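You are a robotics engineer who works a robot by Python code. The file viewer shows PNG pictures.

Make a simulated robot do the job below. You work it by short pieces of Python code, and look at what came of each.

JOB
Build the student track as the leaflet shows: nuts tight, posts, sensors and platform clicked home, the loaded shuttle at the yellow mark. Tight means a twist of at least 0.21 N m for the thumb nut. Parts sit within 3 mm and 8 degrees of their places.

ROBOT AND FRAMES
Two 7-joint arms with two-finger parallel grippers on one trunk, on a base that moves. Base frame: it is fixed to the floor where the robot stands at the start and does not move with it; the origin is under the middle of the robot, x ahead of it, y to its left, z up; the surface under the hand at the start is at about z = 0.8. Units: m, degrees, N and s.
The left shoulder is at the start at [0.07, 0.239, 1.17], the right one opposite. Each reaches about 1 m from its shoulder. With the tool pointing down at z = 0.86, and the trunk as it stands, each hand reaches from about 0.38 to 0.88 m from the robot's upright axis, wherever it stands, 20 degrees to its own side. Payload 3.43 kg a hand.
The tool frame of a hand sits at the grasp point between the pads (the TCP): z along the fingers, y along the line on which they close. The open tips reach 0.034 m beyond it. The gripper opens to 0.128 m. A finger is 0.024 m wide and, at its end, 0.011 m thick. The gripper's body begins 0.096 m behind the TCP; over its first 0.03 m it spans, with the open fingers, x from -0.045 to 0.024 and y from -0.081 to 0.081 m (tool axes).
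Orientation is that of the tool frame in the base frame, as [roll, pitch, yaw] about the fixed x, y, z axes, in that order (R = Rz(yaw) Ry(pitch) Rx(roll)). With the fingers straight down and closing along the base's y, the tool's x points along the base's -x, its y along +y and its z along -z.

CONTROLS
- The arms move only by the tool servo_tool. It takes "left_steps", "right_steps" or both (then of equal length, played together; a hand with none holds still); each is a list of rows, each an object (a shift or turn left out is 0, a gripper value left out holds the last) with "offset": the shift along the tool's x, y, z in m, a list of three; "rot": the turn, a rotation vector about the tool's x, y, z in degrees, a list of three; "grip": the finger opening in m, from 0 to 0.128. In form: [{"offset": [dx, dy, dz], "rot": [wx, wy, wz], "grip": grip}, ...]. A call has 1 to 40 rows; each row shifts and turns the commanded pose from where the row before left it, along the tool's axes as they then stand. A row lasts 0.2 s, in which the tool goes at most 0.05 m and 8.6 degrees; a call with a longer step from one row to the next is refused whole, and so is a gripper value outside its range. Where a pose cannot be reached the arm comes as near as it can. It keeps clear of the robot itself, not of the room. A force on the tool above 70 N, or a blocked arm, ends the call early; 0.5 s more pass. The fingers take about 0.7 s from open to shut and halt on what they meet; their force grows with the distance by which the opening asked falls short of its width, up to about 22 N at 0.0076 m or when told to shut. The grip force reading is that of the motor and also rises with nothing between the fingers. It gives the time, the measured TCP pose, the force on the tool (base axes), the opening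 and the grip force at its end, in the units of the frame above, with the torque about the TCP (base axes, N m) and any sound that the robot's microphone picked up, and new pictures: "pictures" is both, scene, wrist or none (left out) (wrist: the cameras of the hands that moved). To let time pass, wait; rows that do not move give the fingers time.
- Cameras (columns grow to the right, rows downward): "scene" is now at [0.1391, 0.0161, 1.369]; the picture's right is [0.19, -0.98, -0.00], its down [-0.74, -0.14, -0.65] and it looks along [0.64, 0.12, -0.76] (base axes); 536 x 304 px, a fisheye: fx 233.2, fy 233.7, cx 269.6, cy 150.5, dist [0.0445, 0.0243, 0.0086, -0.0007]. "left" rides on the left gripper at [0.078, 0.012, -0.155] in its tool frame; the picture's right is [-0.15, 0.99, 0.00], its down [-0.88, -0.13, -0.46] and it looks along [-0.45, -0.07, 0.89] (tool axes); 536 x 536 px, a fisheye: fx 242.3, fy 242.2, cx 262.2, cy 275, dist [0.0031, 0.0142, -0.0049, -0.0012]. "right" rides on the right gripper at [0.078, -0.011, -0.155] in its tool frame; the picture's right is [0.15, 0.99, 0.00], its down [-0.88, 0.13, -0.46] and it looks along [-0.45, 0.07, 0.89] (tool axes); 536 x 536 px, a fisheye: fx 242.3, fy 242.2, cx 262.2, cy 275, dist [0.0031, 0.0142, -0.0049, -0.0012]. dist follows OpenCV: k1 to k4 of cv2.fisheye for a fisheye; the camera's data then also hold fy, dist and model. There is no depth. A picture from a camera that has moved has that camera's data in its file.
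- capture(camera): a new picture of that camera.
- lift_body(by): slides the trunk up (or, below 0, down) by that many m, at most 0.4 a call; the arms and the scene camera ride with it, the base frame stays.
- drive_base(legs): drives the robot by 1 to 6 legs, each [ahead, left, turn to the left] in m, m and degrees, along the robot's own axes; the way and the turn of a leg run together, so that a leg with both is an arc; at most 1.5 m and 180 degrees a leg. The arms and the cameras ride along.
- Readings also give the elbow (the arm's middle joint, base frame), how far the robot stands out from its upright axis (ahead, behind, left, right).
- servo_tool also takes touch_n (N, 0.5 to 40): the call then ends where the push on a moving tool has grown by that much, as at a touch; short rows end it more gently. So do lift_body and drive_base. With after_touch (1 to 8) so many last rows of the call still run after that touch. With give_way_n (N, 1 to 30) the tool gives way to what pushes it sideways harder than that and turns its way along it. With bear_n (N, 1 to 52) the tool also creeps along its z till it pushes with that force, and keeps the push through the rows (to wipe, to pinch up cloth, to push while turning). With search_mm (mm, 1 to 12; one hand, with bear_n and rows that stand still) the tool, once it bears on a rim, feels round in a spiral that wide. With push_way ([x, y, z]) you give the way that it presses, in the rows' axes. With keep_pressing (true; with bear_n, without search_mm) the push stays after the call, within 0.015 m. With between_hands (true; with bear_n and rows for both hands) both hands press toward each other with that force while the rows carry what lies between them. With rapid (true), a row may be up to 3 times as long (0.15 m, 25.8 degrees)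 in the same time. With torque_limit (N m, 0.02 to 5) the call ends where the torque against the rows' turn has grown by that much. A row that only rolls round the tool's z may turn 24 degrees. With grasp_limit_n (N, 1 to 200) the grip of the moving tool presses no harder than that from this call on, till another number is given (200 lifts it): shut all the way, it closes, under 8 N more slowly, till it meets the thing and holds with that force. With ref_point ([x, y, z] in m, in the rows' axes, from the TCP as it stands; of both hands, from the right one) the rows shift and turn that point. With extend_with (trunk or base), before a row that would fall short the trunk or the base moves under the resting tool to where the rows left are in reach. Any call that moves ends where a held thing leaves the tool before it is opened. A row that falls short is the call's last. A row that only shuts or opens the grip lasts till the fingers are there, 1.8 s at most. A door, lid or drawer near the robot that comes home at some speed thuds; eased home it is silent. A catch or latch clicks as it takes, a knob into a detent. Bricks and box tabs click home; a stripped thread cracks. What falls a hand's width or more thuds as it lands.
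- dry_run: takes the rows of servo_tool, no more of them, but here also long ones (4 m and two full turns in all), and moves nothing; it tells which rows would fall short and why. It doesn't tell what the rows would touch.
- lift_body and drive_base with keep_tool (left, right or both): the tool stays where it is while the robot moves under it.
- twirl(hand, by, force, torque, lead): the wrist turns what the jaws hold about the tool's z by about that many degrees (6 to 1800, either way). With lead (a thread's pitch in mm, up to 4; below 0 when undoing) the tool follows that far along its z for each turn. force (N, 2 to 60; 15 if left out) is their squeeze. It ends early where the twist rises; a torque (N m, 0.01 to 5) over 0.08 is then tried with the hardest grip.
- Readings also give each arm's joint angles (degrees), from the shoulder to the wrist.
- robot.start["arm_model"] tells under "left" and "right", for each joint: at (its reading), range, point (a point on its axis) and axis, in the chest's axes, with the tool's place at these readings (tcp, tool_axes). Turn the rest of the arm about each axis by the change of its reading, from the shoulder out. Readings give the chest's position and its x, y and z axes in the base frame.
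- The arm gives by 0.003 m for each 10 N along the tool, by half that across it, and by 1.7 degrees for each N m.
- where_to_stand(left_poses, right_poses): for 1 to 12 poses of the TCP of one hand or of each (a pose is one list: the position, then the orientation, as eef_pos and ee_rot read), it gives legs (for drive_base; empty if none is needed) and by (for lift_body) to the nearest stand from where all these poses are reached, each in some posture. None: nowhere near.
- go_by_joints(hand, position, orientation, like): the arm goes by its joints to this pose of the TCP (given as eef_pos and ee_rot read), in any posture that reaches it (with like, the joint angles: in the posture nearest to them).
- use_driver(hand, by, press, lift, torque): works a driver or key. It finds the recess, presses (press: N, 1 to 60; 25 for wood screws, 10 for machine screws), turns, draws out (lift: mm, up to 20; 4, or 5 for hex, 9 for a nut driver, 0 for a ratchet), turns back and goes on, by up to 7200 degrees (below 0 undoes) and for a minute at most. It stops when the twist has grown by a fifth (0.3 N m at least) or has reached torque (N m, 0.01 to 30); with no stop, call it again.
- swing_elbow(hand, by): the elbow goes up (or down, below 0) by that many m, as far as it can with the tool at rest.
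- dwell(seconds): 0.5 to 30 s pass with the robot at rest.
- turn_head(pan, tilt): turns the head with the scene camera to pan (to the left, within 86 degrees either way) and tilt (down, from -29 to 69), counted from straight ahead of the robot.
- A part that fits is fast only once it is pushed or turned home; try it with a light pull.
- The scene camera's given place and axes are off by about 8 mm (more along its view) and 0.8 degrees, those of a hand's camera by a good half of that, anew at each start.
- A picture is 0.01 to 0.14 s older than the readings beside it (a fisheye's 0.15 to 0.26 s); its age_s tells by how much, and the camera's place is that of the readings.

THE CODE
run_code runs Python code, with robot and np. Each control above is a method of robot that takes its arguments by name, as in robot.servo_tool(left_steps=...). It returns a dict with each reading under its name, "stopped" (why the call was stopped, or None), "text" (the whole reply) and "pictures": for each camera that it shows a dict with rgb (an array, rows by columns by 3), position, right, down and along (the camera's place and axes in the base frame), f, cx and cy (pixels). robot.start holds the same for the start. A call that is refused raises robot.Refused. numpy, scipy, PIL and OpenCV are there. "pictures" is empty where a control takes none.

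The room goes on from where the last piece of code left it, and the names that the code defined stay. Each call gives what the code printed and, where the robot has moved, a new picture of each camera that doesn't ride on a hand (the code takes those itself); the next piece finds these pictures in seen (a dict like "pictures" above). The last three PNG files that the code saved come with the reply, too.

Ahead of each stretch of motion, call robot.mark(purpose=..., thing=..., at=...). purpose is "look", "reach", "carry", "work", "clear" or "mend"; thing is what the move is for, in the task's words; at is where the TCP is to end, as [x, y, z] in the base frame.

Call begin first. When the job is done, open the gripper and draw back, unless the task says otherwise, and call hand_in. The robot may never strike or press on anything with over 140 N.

Request:
begin()

```text
The code runs in /workdir/runs/start0.
clock: 0.0
left_eef_pos: [0.5524, 0.2546, 1.1814]
left_ee_rot: [180.0, -0.1, -179.9]
left_contact_force: [-0.2, -1.3, -0.3]
left_torque: [0.0, -0.02, 0.0]
left_grip_width: 0.1276
left_finger_force: 0.1
left_joint angles: [105.3, 43.3, -71.7, 101.6, -72.0, 115.2, -115.8]
left_elbow: [0.387, 0.5106, 1.2663]
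right_eef_pos: [0.492, -0.1761, 1.1102]
right_ee_rot: [-180.0, -0.1, 180.0]
right_contact_force: [0.1, -0.1, 0.2]
right_torque: [0.02, 0.0, 0.03]
right_grip_width: 0.1281
right_finger_force: 0.0
right_joint angles: [92.4, 37.1, -62.2, 117.9, -73.8, 114.5, -95.2]
right_elbow: [0.4279, -0.4731, 1.1981]
trunk travel left (down, up): [-0.65, 0.29]
robot x, y, heading: [0.002, -0.0003, 0.0]
stands out: [0.607, 0.299, 0.593, 0.556]
chest position: [0.0055, 0.0003, 1.1704]
chest axes: [[1.0, 0.0, -0.0042], [0.0, 1.0, -0.0003], [0.0042, 0.0003, 1.0]]
head pan, tilt: [10.7, 48.9]
at 0 s; pictures: scene
```

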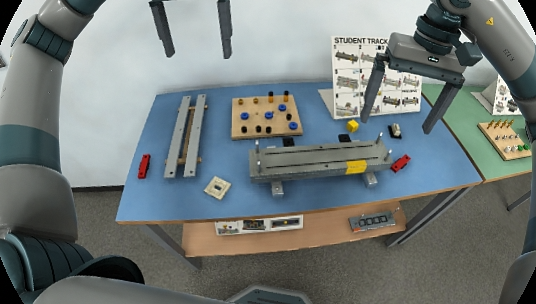

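```python
import numpy as np, cv2
from PIL import Image
print(robot.start.keys())
for k,v in robot.start.items():
    if k not in ('pictures',): print(k, v)
def save(p,name,scale=1,box=None):
    im=Image.fromarray(p['rgb'] if isinstance(p,dict) else p)
    if box: im=im.crop(box)
    if scale!=1: im=im.resize((int(im.width*scale),int(im.height*scale)),Image.LANCZOS)
    im.save(name)
r=robot.capture(camera='scene'); print(r.keys()); ps=r['pictures']['scene']
print({k:v for k,v in ps.items() if k!='rgb'})
save(ps,'s.png',3)
pl=robot.capture(camera='left')['pictures']['left']; save(pl,'l.png',2)
pr=robot.capture(camera='right')['pictures']['right']; save(pr,'r.png',2)
```

```text
dict_keys(['stopped', 'text', 'clock', 'left_eef_pos', 'left_ee_rot', 'left_contact_force', 'left_torque', 'left_grip_width', 'left_finger_force', 'left_joint angles', 'left_elbow', 'right_eef_pos', 'right_ee_rot', 'right_contact_force', 'right_torque', 'right_grip_width', 'right_finger_force', 'right_joint angles', 'right_elbow', 'trunk travel left (down, up)', 'robot x, y, heading', 'stands out', 'chest position', 'chest axes', 'head pan, tilt', 'pictures', 'arm_model'])
stopped None
text clock: 0.0
left_eef_pos: [0.5524, 0.2546, 1.1814]
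left_ee_rot: [180.0, -0.1, -179.9]
left_contact_force: [-0.2, -1.3, -0.3]
left_torque: [0.0, -0.02, 0.0]
left_grip_width: 0.1276
left_finger_force: 0.1
left_joint angles: [105.3, 43.3, -71.7, 101.6, -72.0, 115.2, -115.8]
left_elbow: [0.387, 0.5106, 1.2663]
right_eef_pos: [0.492, -0.1761, 1.1102]
right_ee_rot: [-180.0, -0.1, 180.0]
right_contact_force: [0.1, -0.1, 0.2]
right_torque: [0.02, 0.0, 0.03]
right_grip_width: 0.1281
right_finger_force: 0.0
right_joint angles: [92.4, 37.1, -62.2, 117.9, -73.8, 114.5, -95.2]
right_elbow: [0.4279, -0.4731, 1.1981]
trunk travel left (down, up): [-0.65, 0.29]
robot x, y, heading: [0.002, -0.0003, 0.0]
stands out: [0.607, 0.299, 0.593, 0.556]
chest position: [0.0055, 0.0003, 1.1704]
chest axes: [[1.0, 0.0, -0.0042], [0.0, 1.0, -0.0003], [0.0042, 0.0003, 1.0]]
head pan, tilt: [10.7, 48.9]
clock 0.0
left_eef_pos [0.5524, 0.2546, 1.1814]
left_ee_rot [180.0, -0.1, -179.9]
left_contact_force [-0.2, -1.3, -0.3]
left_torque [0.0, -0.02, 0.0]
left_grip_width 0.1276
left_finger_force 0.1
left_joint angles [105.3, 43.3, -71.7, 101.6, -72.0, 115.2, -115.8]
left_elbow [0.387, 0.5106, 1.2663]
right_eef_pos [0.492, -0.1761, 1.1102]
right_ee_rot [-180.0, -0.1, 180.0]
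right_contact_force [0.1, -0.1, 0.2]
right_torque [0.02, 0.0, 0.03]
right_grip_width 0.1281
right_finger_force 0.0
right_joint angles [92.4, 37.1, -62.2, 117.9, -73.8, 114.5, -95.2]
right_elbow [0.4279, -0.4731, 1.1981]
trunk travel left (down, up) [-0.65, 0.29]
robot x, y, heading [0.002, -0.0003, 0.0]
stands out [0.607, 0.299, 0.593, 0.556]
chest position [0.0055, 0.0003, 1.1704]
chest axes [[1.0, 0.0, -0.0042], [0.0, 1.0, -0.0003], [0.0042, 0.0003, 1.0]]
head pan, tilt [10.7, 48.9]
arm_model {'left': {'at': [105.26, 43.33, -71.66, 101.58, -71.95, 115.18, -115.8], 'range': [[-66.0, 170.0], [-23.0, 147.0], [-147.0, 147.0], [2.0, 144.0], [-164.0, 164.0], [-115.0, 115.0], [-172.0, 172.0]], 'point': [[0.0651, 0.163, 0.0007], [0.0651, 0.2391, 0.0007], [0.1552, 0.3273, 0.0257], [0.3832, 0.5105, 0.0996], [0.4514, 0.4402, 0.1551], [0.5411, 0.2539, 0.2531], [0.5415, 0.2539, 0.1981]], 'axis': [[0.0, -1.0, -0.0003], [-0.2671, -0.0002, 0.9637], [-0.701, -0.6861, -0.1945], [0.4616, -0.2286, -0.8571], [-0.3918, 0.8143, -0.4283], [0.8997, 0.4365, 0.0067], [-0.0073, -0.0002, 1.0]], 'slides': [False, False, False, False, False, False, False], 'tcp': [0.5428, 0.2539, 0.0171], 'tool_axes': [[-1.0, -0.0013, -0.0073], [-0.0013, 1.0, 0.0002], [0.0073, 0.0002, -1.0]]}, 'right': {'at': [92.36, 37.06, -62.23, 117.91, -73.77, 114.54, -95.16], 'range': [[-66.0, 170.0], [-23.0, 147.0], [-147.0, 147.0], [2.0, 144.0], [-164.0, 164.0], [-115.0, 115.0], [-172.0, 172.0]], 'point': [[0.0651, -0.1636, 0.0006], [0.0651, -0.2397, 0.0006], [0.1676, -0.3172, 0.0052], [0.4233, -0.4749, 0.032], [0.4627, -0.3839, 0.0853], [0.4807, -0.1765, 0.1805], [0.4811, -0.1765, 0.1255]], 'axis': [[0.0, -1.0, -0.0003], [0.0454, 0.0003, -0.999], [0.7972, -0.6027, 0.0361], [-0.3206, -0.372, 0.8711], [0.0789, 0.906, 0.4159],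 [-0.9959, 0.0901, -0.0073], [0.0073, 0.0001, -1.0]], 'slides': [False, False, False, False, False, False, False], 'tcp': [0.4825, -0.1765, -0.0555], 'tool_axes': [[-1.0, 0.0002, -0.0073], [0.0002, 1.0, 0.0001], [0.0073, 0.0001, -1.0]]}}
dict_keys(['stopped', 'text', 'taken', 'pictures'])
{'position': array([0.1391, 0.0161, 1.369 ]), 'right': array([ 1.852e-01, -9.827e-01, -5.000e-04]), 'down': array([-0.7435, -0.1398, -0.654 ]), 'along': array([ 0.6426,  0.1215, -0.7565]), 'f': 233.2, 'cx': 269.6, 'cy': 150.5, 'fy': 233.7, 'dist': array([ 0.0445,  0.0243,  0.0086, -0.0007]), 'model': 'fisheye', 'age_s': 0.203}
at 0 s; pictures: s.png, l.png, r.png
```

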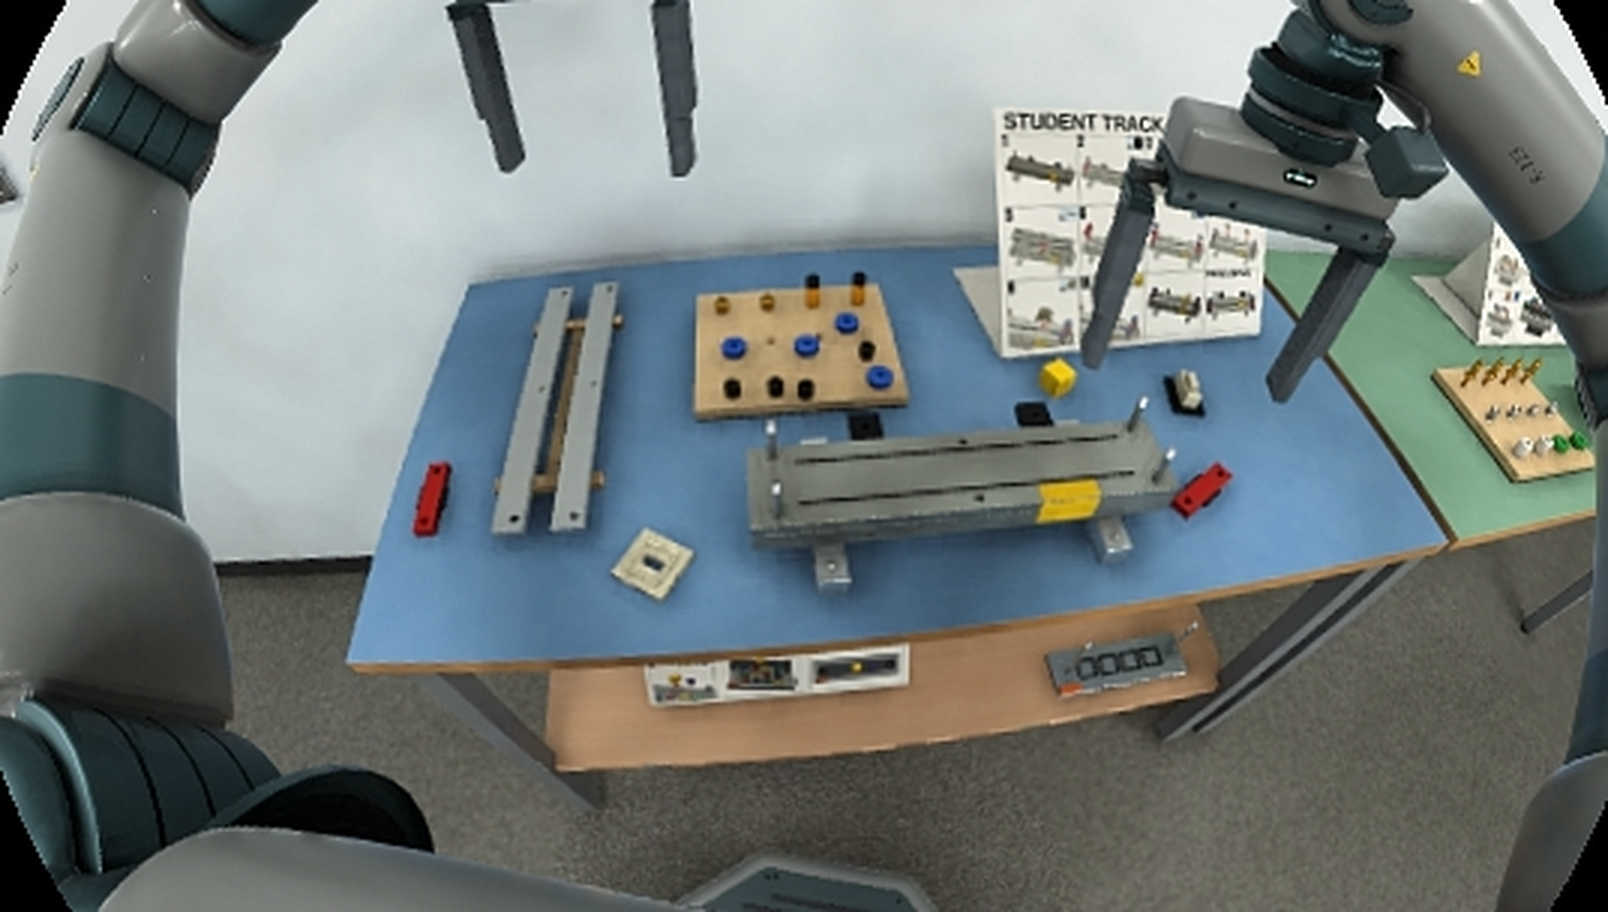

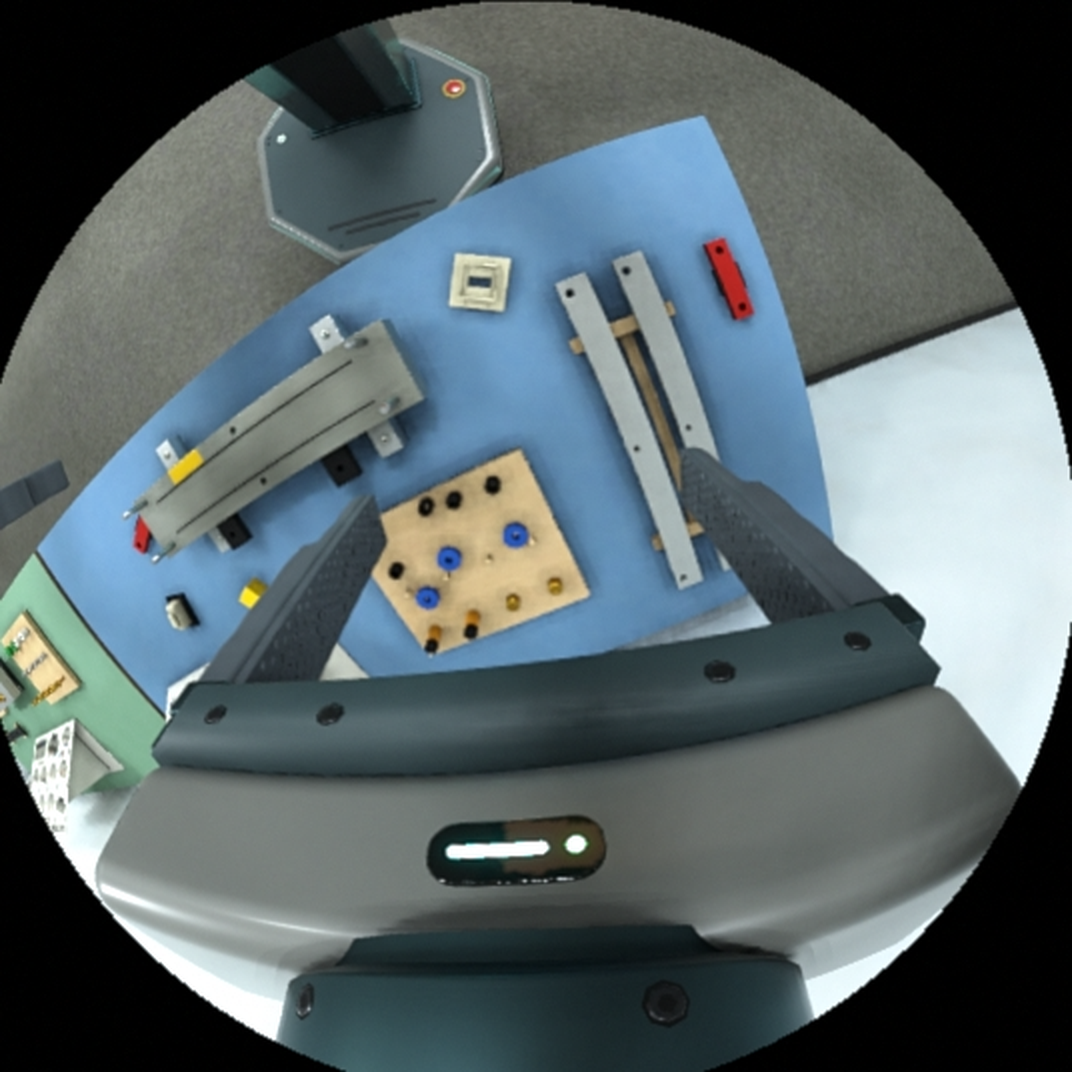

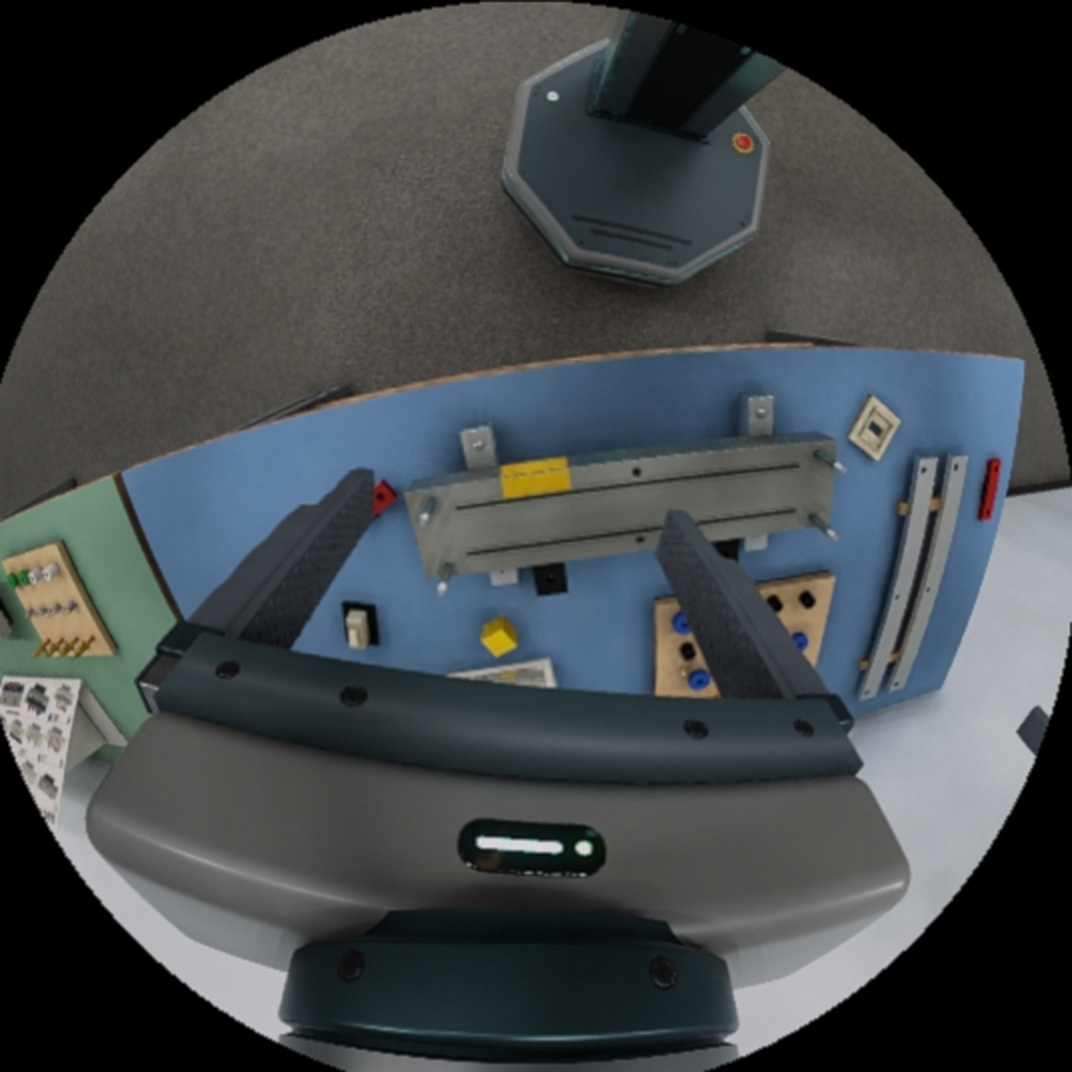

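```python
from scipy.spatial.transform import Rotation as Rot
from scipy.optimize import least_squares
import pickle
def camKD(p):
    K=np.array([[p['f'],0,p['cx']],[0,p.get('fy',p['f']),p['cy']],[0,0,1.]]); return K,np.array(p['dist'],float)
def camR(p):
    R=np.stack([p['right'],p['down'],p['along']],1); u,s,vt=np.linalg.svd(R); return u@vt
def ray(p,uv):
    uv=np.atleast_2d(np.array(uv,float)); K,D=camKD(p)
    x=(uv[:,0]-K[0,2])/K[0,0]; y=(uv[:,1]-K[1,2])/K[1,1]; rd=np.hypot(x,y); th=rd.copy()
    for i in range(20):
        f=th*(1+D[0]*th**2+D[1]*th**4+D[2]*th**6+D[3]*th**8)-rd
        df=1+3*D[0]*th**2+5*D[1]*th**4+7*D[2]*th**6+9*D[3]*th**8
        th-=f/df
    s=np.sin(th)/np.maximum(rd,1e-12)
    d=np.stack([x*s,y*s,np.cos(th)],1)@camR(p).T
    return d if len(d)>1 else d[0]
def proj(p,X):
    X=np.array(X,float); sh=X.shape; X=X.reshape(-1,3); K,D=camKD(p)
    c=(X-p['position'])@camR(p); r=np.hypot(c[:,0],c[:,1]); th=np.arctan2(r,c[:,2])
    td=th*(1+D[0]*th**2+D[1]*th**4+D[2]*th**6+D[3]*th**8); s=td/np.maximum(r,1e-12)
    return np.stack([K[0,2]+K[0,0]*c[:,0]*s,K[1,2]+K[1,1]*c[:,1]*s],1).reshape(sh[:-1]+(2,))
def onz(p,uv,z):
    d=ray(p,uv); o=np.array(p['position']); 
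    return o+d*((z-o[2])/d[...,2])[...,None] if d.ndim>1 else o+d*(z-o[2])/d[2]
def tri(*obs):
    A=np.zeros((3,3));b=np.zeros(3)
    for p,uv in obs:
        d=ray(p,uv);M=np.eye(3)-np.outer(d,d);A+=M;b+=M@p['position']
    X=np.linalg.solve(A,b)
    return X,[np.round(proj(p,X)-uv,1) for p,uv in obs]
def ortho(p,x0,x1,y0,y1,z,res=0.0005,grid=None):
    # up = +x, left=+y
    xs=np.arange(x1,x0,-res); ys=np.arange(y1,y0,-res)
    G=np.stack(np.broadcast_arrays(xs[:,None],ys[None,:],z),-1)
    uv=proj(p,G).astype(np.float32)
    im=cv2.remap(p['rgb'],uv[...,0],uv[...,1],cv2.INTER_CUBIC)
    if grid:
        for x in np.arange(np.ceil(x0/grid)*grid,x1,grid):
            r=int(round((x1-x)/res)); cv2.line(im,(0,r),(12,r),(255,0,0),1); cv2.putText(im,'%.3f'%x,(14,r+4),0,0.4,(255,0,0),1)
        for y in np.arange(np.ceil(y0/grid)*grid,y1,grid):
            c=int(round((y1-y)/res)); cv2.line(im,(c,0),(c,12),(255,0,0),1); cv2.putText(im,'%.3f'%y,(c-20,24),0,0.4,(255,0,0),1)
    return im
np.set_printoptions(precision=4,suppress=True,linewidth=160)
S0,L0,R0=ps,pl,pr
for nm,a,b,c in [('clampL',(832,567),(325,334),(761,412)),('clampR',(1113,539),None,(478,444)),('hole near',(979,497),(234,430),(636,471)),('hole far',(963,441),(263,481),(640,539)),('rail hole',(514,519),(626,270),(957,467)),('rail2',(574,517),(570,293),(923,469)),('cube',(1058,376),(253,594),(499,636))]:
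    o=[(S0,np.array(a)/3-.33)]
    if b:o.append((L0,np.array(b)/2-.25))
    if c:o.append((R0,np.array(c)/2-.25))
    print(nm,tri(*o))
print('leaflet bottom', onz(S0,np.array([1003,357])/3,0.8),onz(S0,np.array([1258,334])/3,0.8))
print(tri((S0,np.array([1003,357])/3),(R0,np.array([548,659])/2)))
save(ortho(S0,0.25,0.9,-0.6,0.6,0.8,0.001,0.1),'o.png')
save(S0,'s2.png',8,(320,25,430,130))
```

```text
clampL (array([0.4525, 0.0549, 0.838 ]), [array([0.3, 3.3]), array([-1.2,  3.4]), array([3.2, 1.3])])
clampR (array([ 0.5332, -0.2078,  0.8378]), [array([1.3, 1.1]), array([2. , 1.9])])
hole near (array([ 0.525 , -0.0661,  0.8731]), [array([0.5, 3.4]), array([-1.3,  3.4]), array([3.6, 1.5])])
hole far (array([ 0.5885, -0.0478,  0.8741]), [array([0.2, 3.3]), array([-1.3,  3.1]), array([2.9, 1.7])])
rail hole (array([0.4417, 0.3671, 0.8377]), [array([-0.9,  3.2]), array([-2.5,  3.8]), array([2.6, 1.7])])
rail2 (array([0.4599, 0.3094, 0.832 ]), [array([-0.6,  3.4]), array([-2.2,  3.9]), array([2.8, 1.7])])
cube (array([ 0.7507, -0.161 ,  0.8306]), [array([0., 3.]), array([-1.3,  2.3]), array([2.1, 2. ])])
leaflet bottom [ 0.8213 -0.1032  0.8   ] [ 0.9682 -0.4991  0.8   ]
(array([ 0.7824, -0.1005,  0.8258]), [array([0.8, 1.6]), array([1.2, 2.3])])
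at 0 s; pictures: o.png, s2.png
```

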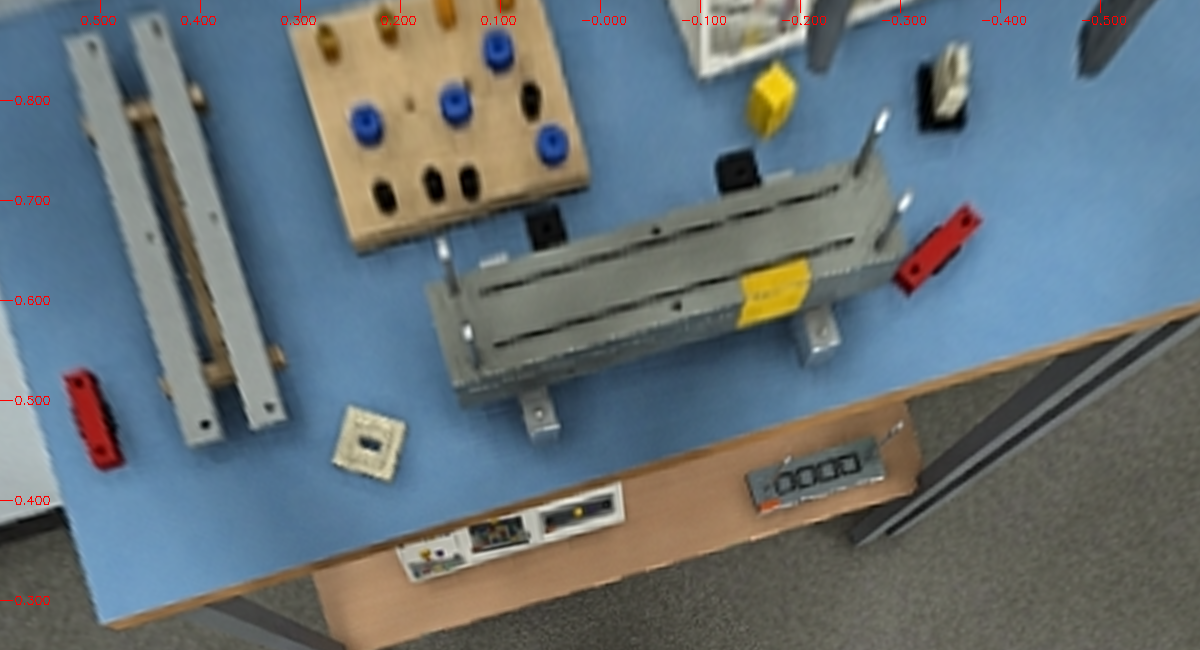

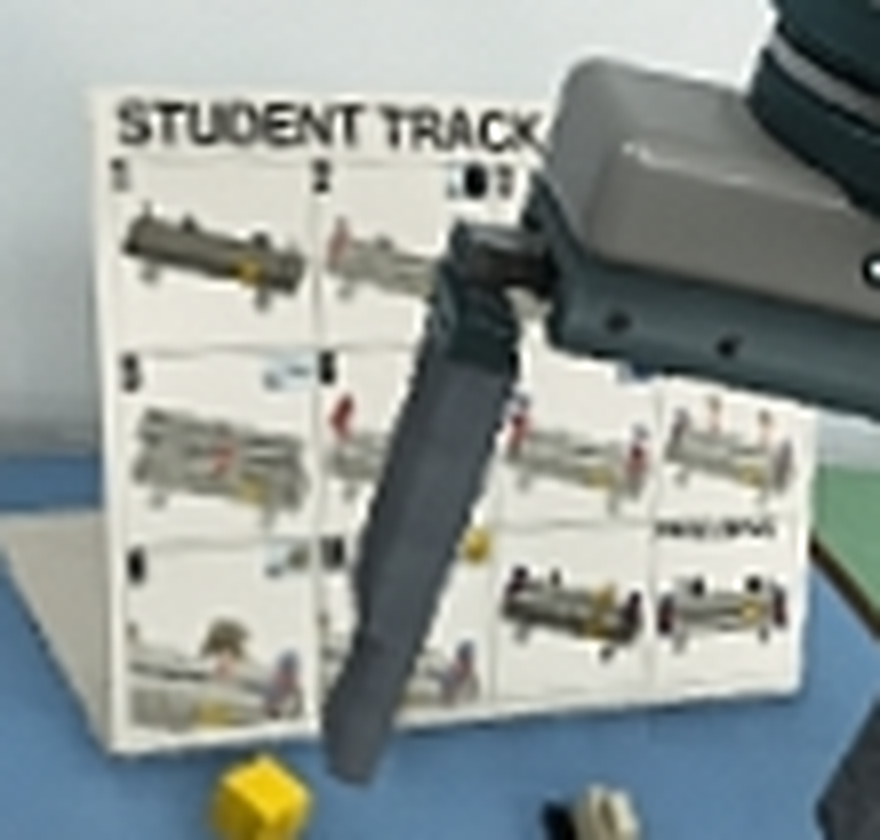

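```python
ZT=0.822
BL=onz(S0,np.array([320+112/8-.5,25+753/8-.5]),ZT); BR=onz(S0,np.array([320+802/8-.5,25+690/8-.5]),ZT)
u=(BR-BL)/np.linalg.norm(BR-BL); print(BL,BR,u,np.linalg.norm(BR-BL))
d=ray(S0,[320+90/8-.5,25+88/8-.5]); t=((BL-S0['position'])@u)/(d@u); TL=S0['position']+t*d; print(TL,TL-BL)
# table edge
a=onz(S0,np.array([347,662])/3,ZT); b=onz(S0,np.array([1447,541])/3,ZT); c=onz(S0,np.array([469,285])/3,ZT); e=onz(S0,np.array([1265,285])/3,ZT)
print(a,b,c,e,np.degrees(np.arctan2(*(a-b)[[0,1]])))
print(tri((S0,np.array([347,662])/3),(L0,np.array([704,116])/2),(R0,np.array([1023,361])/2)))
```

```text
[ 0.7963 -0.0955  0.822 ] [ 0.9411 -0.4827  0.822 ] [ 0.3502 -0.9367  0.    ] 0.4134378611445398
[ 0.9296 -0.0456  1.0782] [0.1333 0.0498 0.2562]
[0.2708 0.478  0.822 ] [ 0.606 -0.659  0.822] [0.8261 0.6483 0.822 ] [ 1.0738 -0.5345  0.822 ] -16.42578040281798
(array([0.2633, 0.483 , 0.8153]), [array([-1.3,  2.9]), array([-2.9,  3.4]), array([2.5, 1.8])])
at 0 s; pictures: none, as the robot has not moved
```

```python
from scipy.spatial.transform import Slerp
ST=dict(robot.start)
def upd(r):
    for k,v in r.items():
        if k not in('pictures',): ST[k]=v
    return r
def pose(h): return np.array(ST[h+'_eef_pos'],float), Rot.from_euler('xyz',ST[h+'_ee_rot'],degrees=True).as_matrix()
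def eul(R): return Rot.from_matrix(R).as_euler('xyz',degrees=True)
def Rz(a): return Rot.from_euler('z',a,degrees=True).as_matrix()
def Ry(a): return Rot.from_euler('y',a,degrees=True).as_matrix()
def Rx(a): return Rot.from_euler('x',a,degrees=True).as_matrix()
RD=np.diag([-1.,1,-1])
def down(yaw,pitch=0,roll=0):  # yaw 0: closing along y, camera on the robot's side; pitch>0: fingers point forward
    return Rz(yaw)@Ry(-pitch)@Rx(roll)@RD
def plan(h,wps,v=0.04,w=7.5,rnd=0.04,start=None,n=None,g0=None):
    """wps: list of (pos,R or None,grip or None). returns rows; corners rounded, eased ends"""
    p0,R0_=start if start is not None else pose(h)
    P=[p0];Rs=[R0_];G=[ST[h+'_grip_width'] if g0 is None else g0];hasg=[False]
    for wp in wps:
        wp=list(wp)+[None]*(3-len(wp))
        P.append(np.array(wp[0],float) if wp[0] is not None else P[-1]);Rs.append(wp[1] if wp[1] is not None else Rs[-1]);G.append(wp[2] if wp[2] is not None else G[-1]);hasg.append(hasg[-1] or wp[2] is not None)
    P=np.array(P);m=len(P)-1
    sl=Slerp(np.arange(m+1),Rot.from_matrix(np.array(Rs)))
    s=np.linspace(0,m,400*m+1)
    X=np.stack([np.interp(s,np.arange(m+1),P[:,i]) for i in range(3)],1)
    L=np.linalg.norm(np.diff(P,axis=0),axis=1)
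    for k in range(1,m):
        r=min(rnd,0.45*L[k-1],0.45*L[k])
        if r<1e-4: continue
        sa,sb=k-r/L[k-1],k+r/L[k]; A=P[k]+(P[k-1]-P[k])*r/L[k-1];B=P[k]+(P[k+1]-P[k])*r/L[k]
        i=(s>=sa)&(s<=sb); t=np.where(s[i]<k,0.5*(s[i]-sa)/(k-sa),0.5+0.5*(s[i]-k)/(sb-k))[:,None]
        X[i]=(1-t)**2*A+2*t*(1-t)*P[k]+t**2*B
    Q=sl(s)
    c=np.maximum(np.linalg.norm(np.diff(X,axis=0),axis=1)/v,np.degrees((Q[:-1].inv()*Q[1:]).magnitude())/w)+1e-9
    C=np.r_[0,np.cumsum(c)];T=C[-1]
    N=int(np.ceil(T+(1.6 if T>1 else 0.6 if T>0.4 else 0))) if n is None else n; N=max(N,1)
    wt=np.ones(N)
    if N>=5: wt[0]=.45;wt[1]=.85;wt[-1]=.3;wt[-2]=.75
    elif N>=3: wt[0]=.6;wt[-1]=.45
    cs=np.cumsum(wt)/wt.sum()*T; sk=np.interp(cs,C,s); sk[-1]=m
    rows=[];p,R=p0,R0_
    for q in sk:
        pn=np.array([np.interp(q,s,X[:,i]) for i in range(3)]);Rn=sl(min(q,m)).as_matrix()
        row={'offset':[float(a) for a in R.T@(pn-p)],'rot':[float(a) for a in np.degrees(Rot.from_matrix(R.T@Rn).as_rotvec())]}
        k=int(np.ceil(q-1e-9))
        if hasg[k]: row['grip']=float(np.clip(np.interp(q,np.arange(m+1),G),0,0.128))
        rows.append(row);p,R=pn,Rn
    return rows
def brief(r,hands=('left','right')):
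    known=set(robot.start.keys())|{'taken'}
    print('t',r.get('clock'),'stopped:',r['stopped'],{k:v for k,v in r.items() if k not in known})
    for h in hands:
        print(' ',h,r[h+'_eef_pos'],r[h+'_ee_rot'],'F',r[h+'_contact_force'],'T',r[h+'_torque'],'g',r[h+'_grip_width'],r[h+'_finger_force'],'q',r[h+'_joint angles'])
def go(h,wps,v=0.04,w=7.5,rnd=0.04,hold=0,**kw):
    rows=plan(h,wps,v,w,rnd)+[{}]*hold
    r=upd(robot.servo_tool(**{h+'_steps':rows},**kw)); brief(r,[h]); return r
def dry(h,wps,v=0.04,w=7.5,rnd=0.04):
    rows=plan(h,wps,v,w,rnd); r=robot.dry_run(**{h+'_steps':rows}); print(len(rows),r['text']); return r
PICS={}
def cap(c,name=None):
    p=robot.capture(camera=c)['pictures'][c]
    if c!='scene': p['tool']=pose(c)
    if name: PICS[name]=p
    return p
L0['tool']=pose('left');R0['tool']=pose('right')
PICS.update(S0=S0,L0=L0,R0=R0)
lv=(TL-BL)/np.linalg.norm(TL-BL); ln=np.cross(u,lv); LC=(BL+BR)/2+(TL-BL)/2
print(LC,ln)
Rl=down(19,68); camp=LC+ln*0.26
pt=camp-Rl@np.array([0.078,-0.011,-0.155]); print(camp,pt,Rl)
for sy in(-1,1):
    tip=pt+Rl@np.array([0,sy*0.07,0.034]); print(tip,(tip-LC)@ln)
dry('right',[(pt,Rl)])
```

```text
[ 0.9354 -0.2642  0.9501] [-0.8188 -0.3061  0.4856]
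[ 0.7225 -0.3438  1.0763] [ 0.8824 -0.2771  1.0906] [[-0.3542 -0.3256  0.8767]
 [-0.122   0.9455  0.3019]
 [-0.9272  0.     -0.3746]]
[ 0.935  -0.333   1.0779] 0.0834181123574004
[ 0.8894 -0.2006  1.0779] 0.08021700348551149
12 every row is in reach
at 0 s; pictures: scene
```

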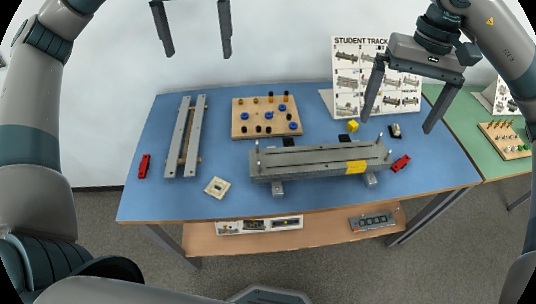

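```python
Rl=down(19,63); camp=LC+ln*0.245
pt=camp-Rl@np.array([0.078,-0.011,-0.155])
robot.mark(purpose='look',thing='leaflet',at=[float(a) for a in pt])
go('right',[(pt,Rl)])
p=cap('right','leaf1'); save(p,'r.png',2)
def leafrect(p,res=0.0003,a0=-0.24,a1=0.24,b0=-0.17,b1=0.17):
    A=np.arange(a0,a1,res);B=np.arange(b1,b0,-res)
    G=LC+A[None,:,None]*u+B[:,None,None]*lv
    uv=proj(p,G).astype(np.float32); return cv2.remap(p['rgb'],uv[...,0],uv[...,1],cv2.INTER_LANCZOS4)
save(leafrect(p),'leaf.png')
```

```text
t 4.0 stopped: None {"right joints allow a turn about the tool's z of": [360.0, -100.0]}
  right [0.8943, -0.2702, 1.0694] [180.0, 62.8, -161.1] F [-0.1, 0.2, -0.8] T [0.01, 0.0, 0.01] g 0.1281 0.2 q [82.9, 43.2, -75.5, 80.7, -121.7, 39.3, -152.1]
at 4 s; pictures: scene, r.png, leaf.png
```

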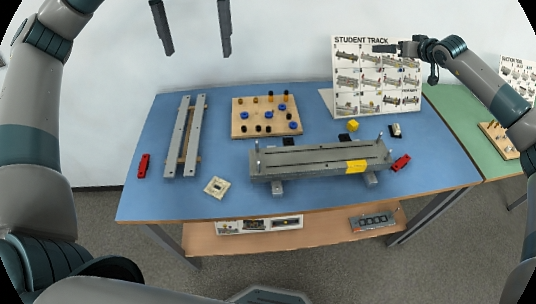

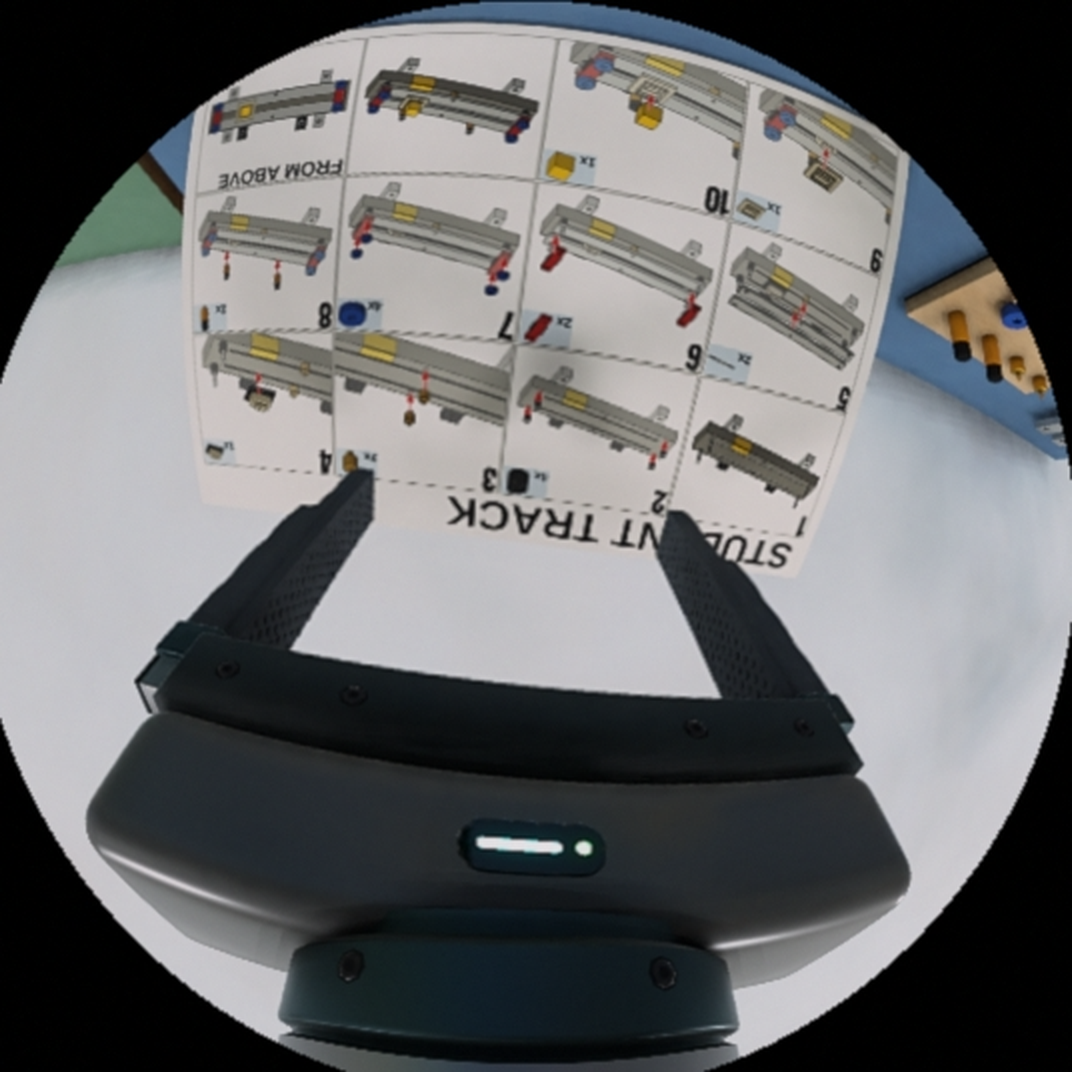

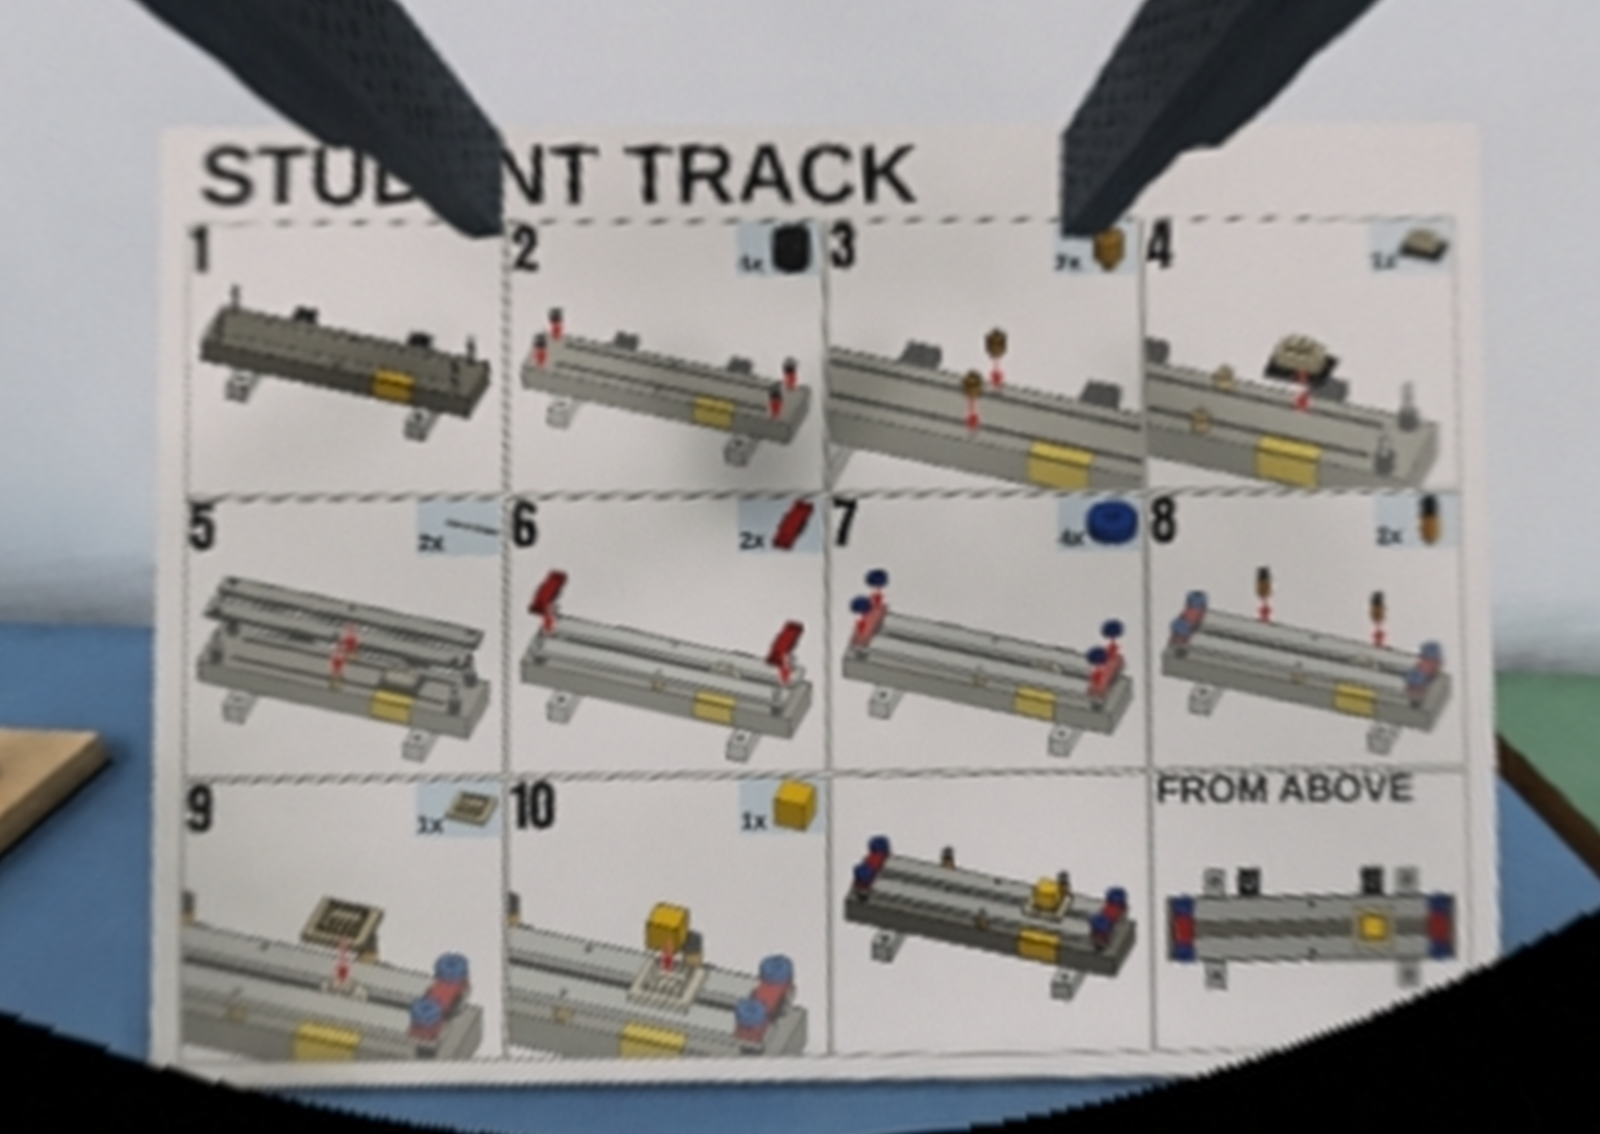

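```python
def capn(c,name=None,n=4):
    ps_=[robot.capture(camera=c)['pictures'][c] for i in range(n)]
    p=ps_[-1]; p['sd']=float(np.abs(ps_[0]['rgb'].astype(float)-ps_[-1]['rgb']).mean()); p['rgb']=np.round(np.mean([q['rgb'] for q in ps_],0)).astype(np.uint8)
    if c!='scene': p['tool']=pose(c)
    if name: PICS[name]=p
    return p
p=capn('right','leaf1',8); print(p['sd'])
im=leafrect(p,0.00015)
def sharp(im,s=6,a=0.8):
    f=im.astype(np.float32); return np.clip(f+a*(f-cv2.GaussianBlur(f,(0,0),s)),0,255).astype(np.uint8)
im=sharp(im)
save(im,'a.png',1,(1620,420,2960,1560)); save(im,'b.png',1,(340,960,1680,2140)); save(im,'c.png',1.2,(1640,1520,2960,2140))
```

```text
3.1409429067349817
at 4 s; pictures: a.png, b.png, c.png
```

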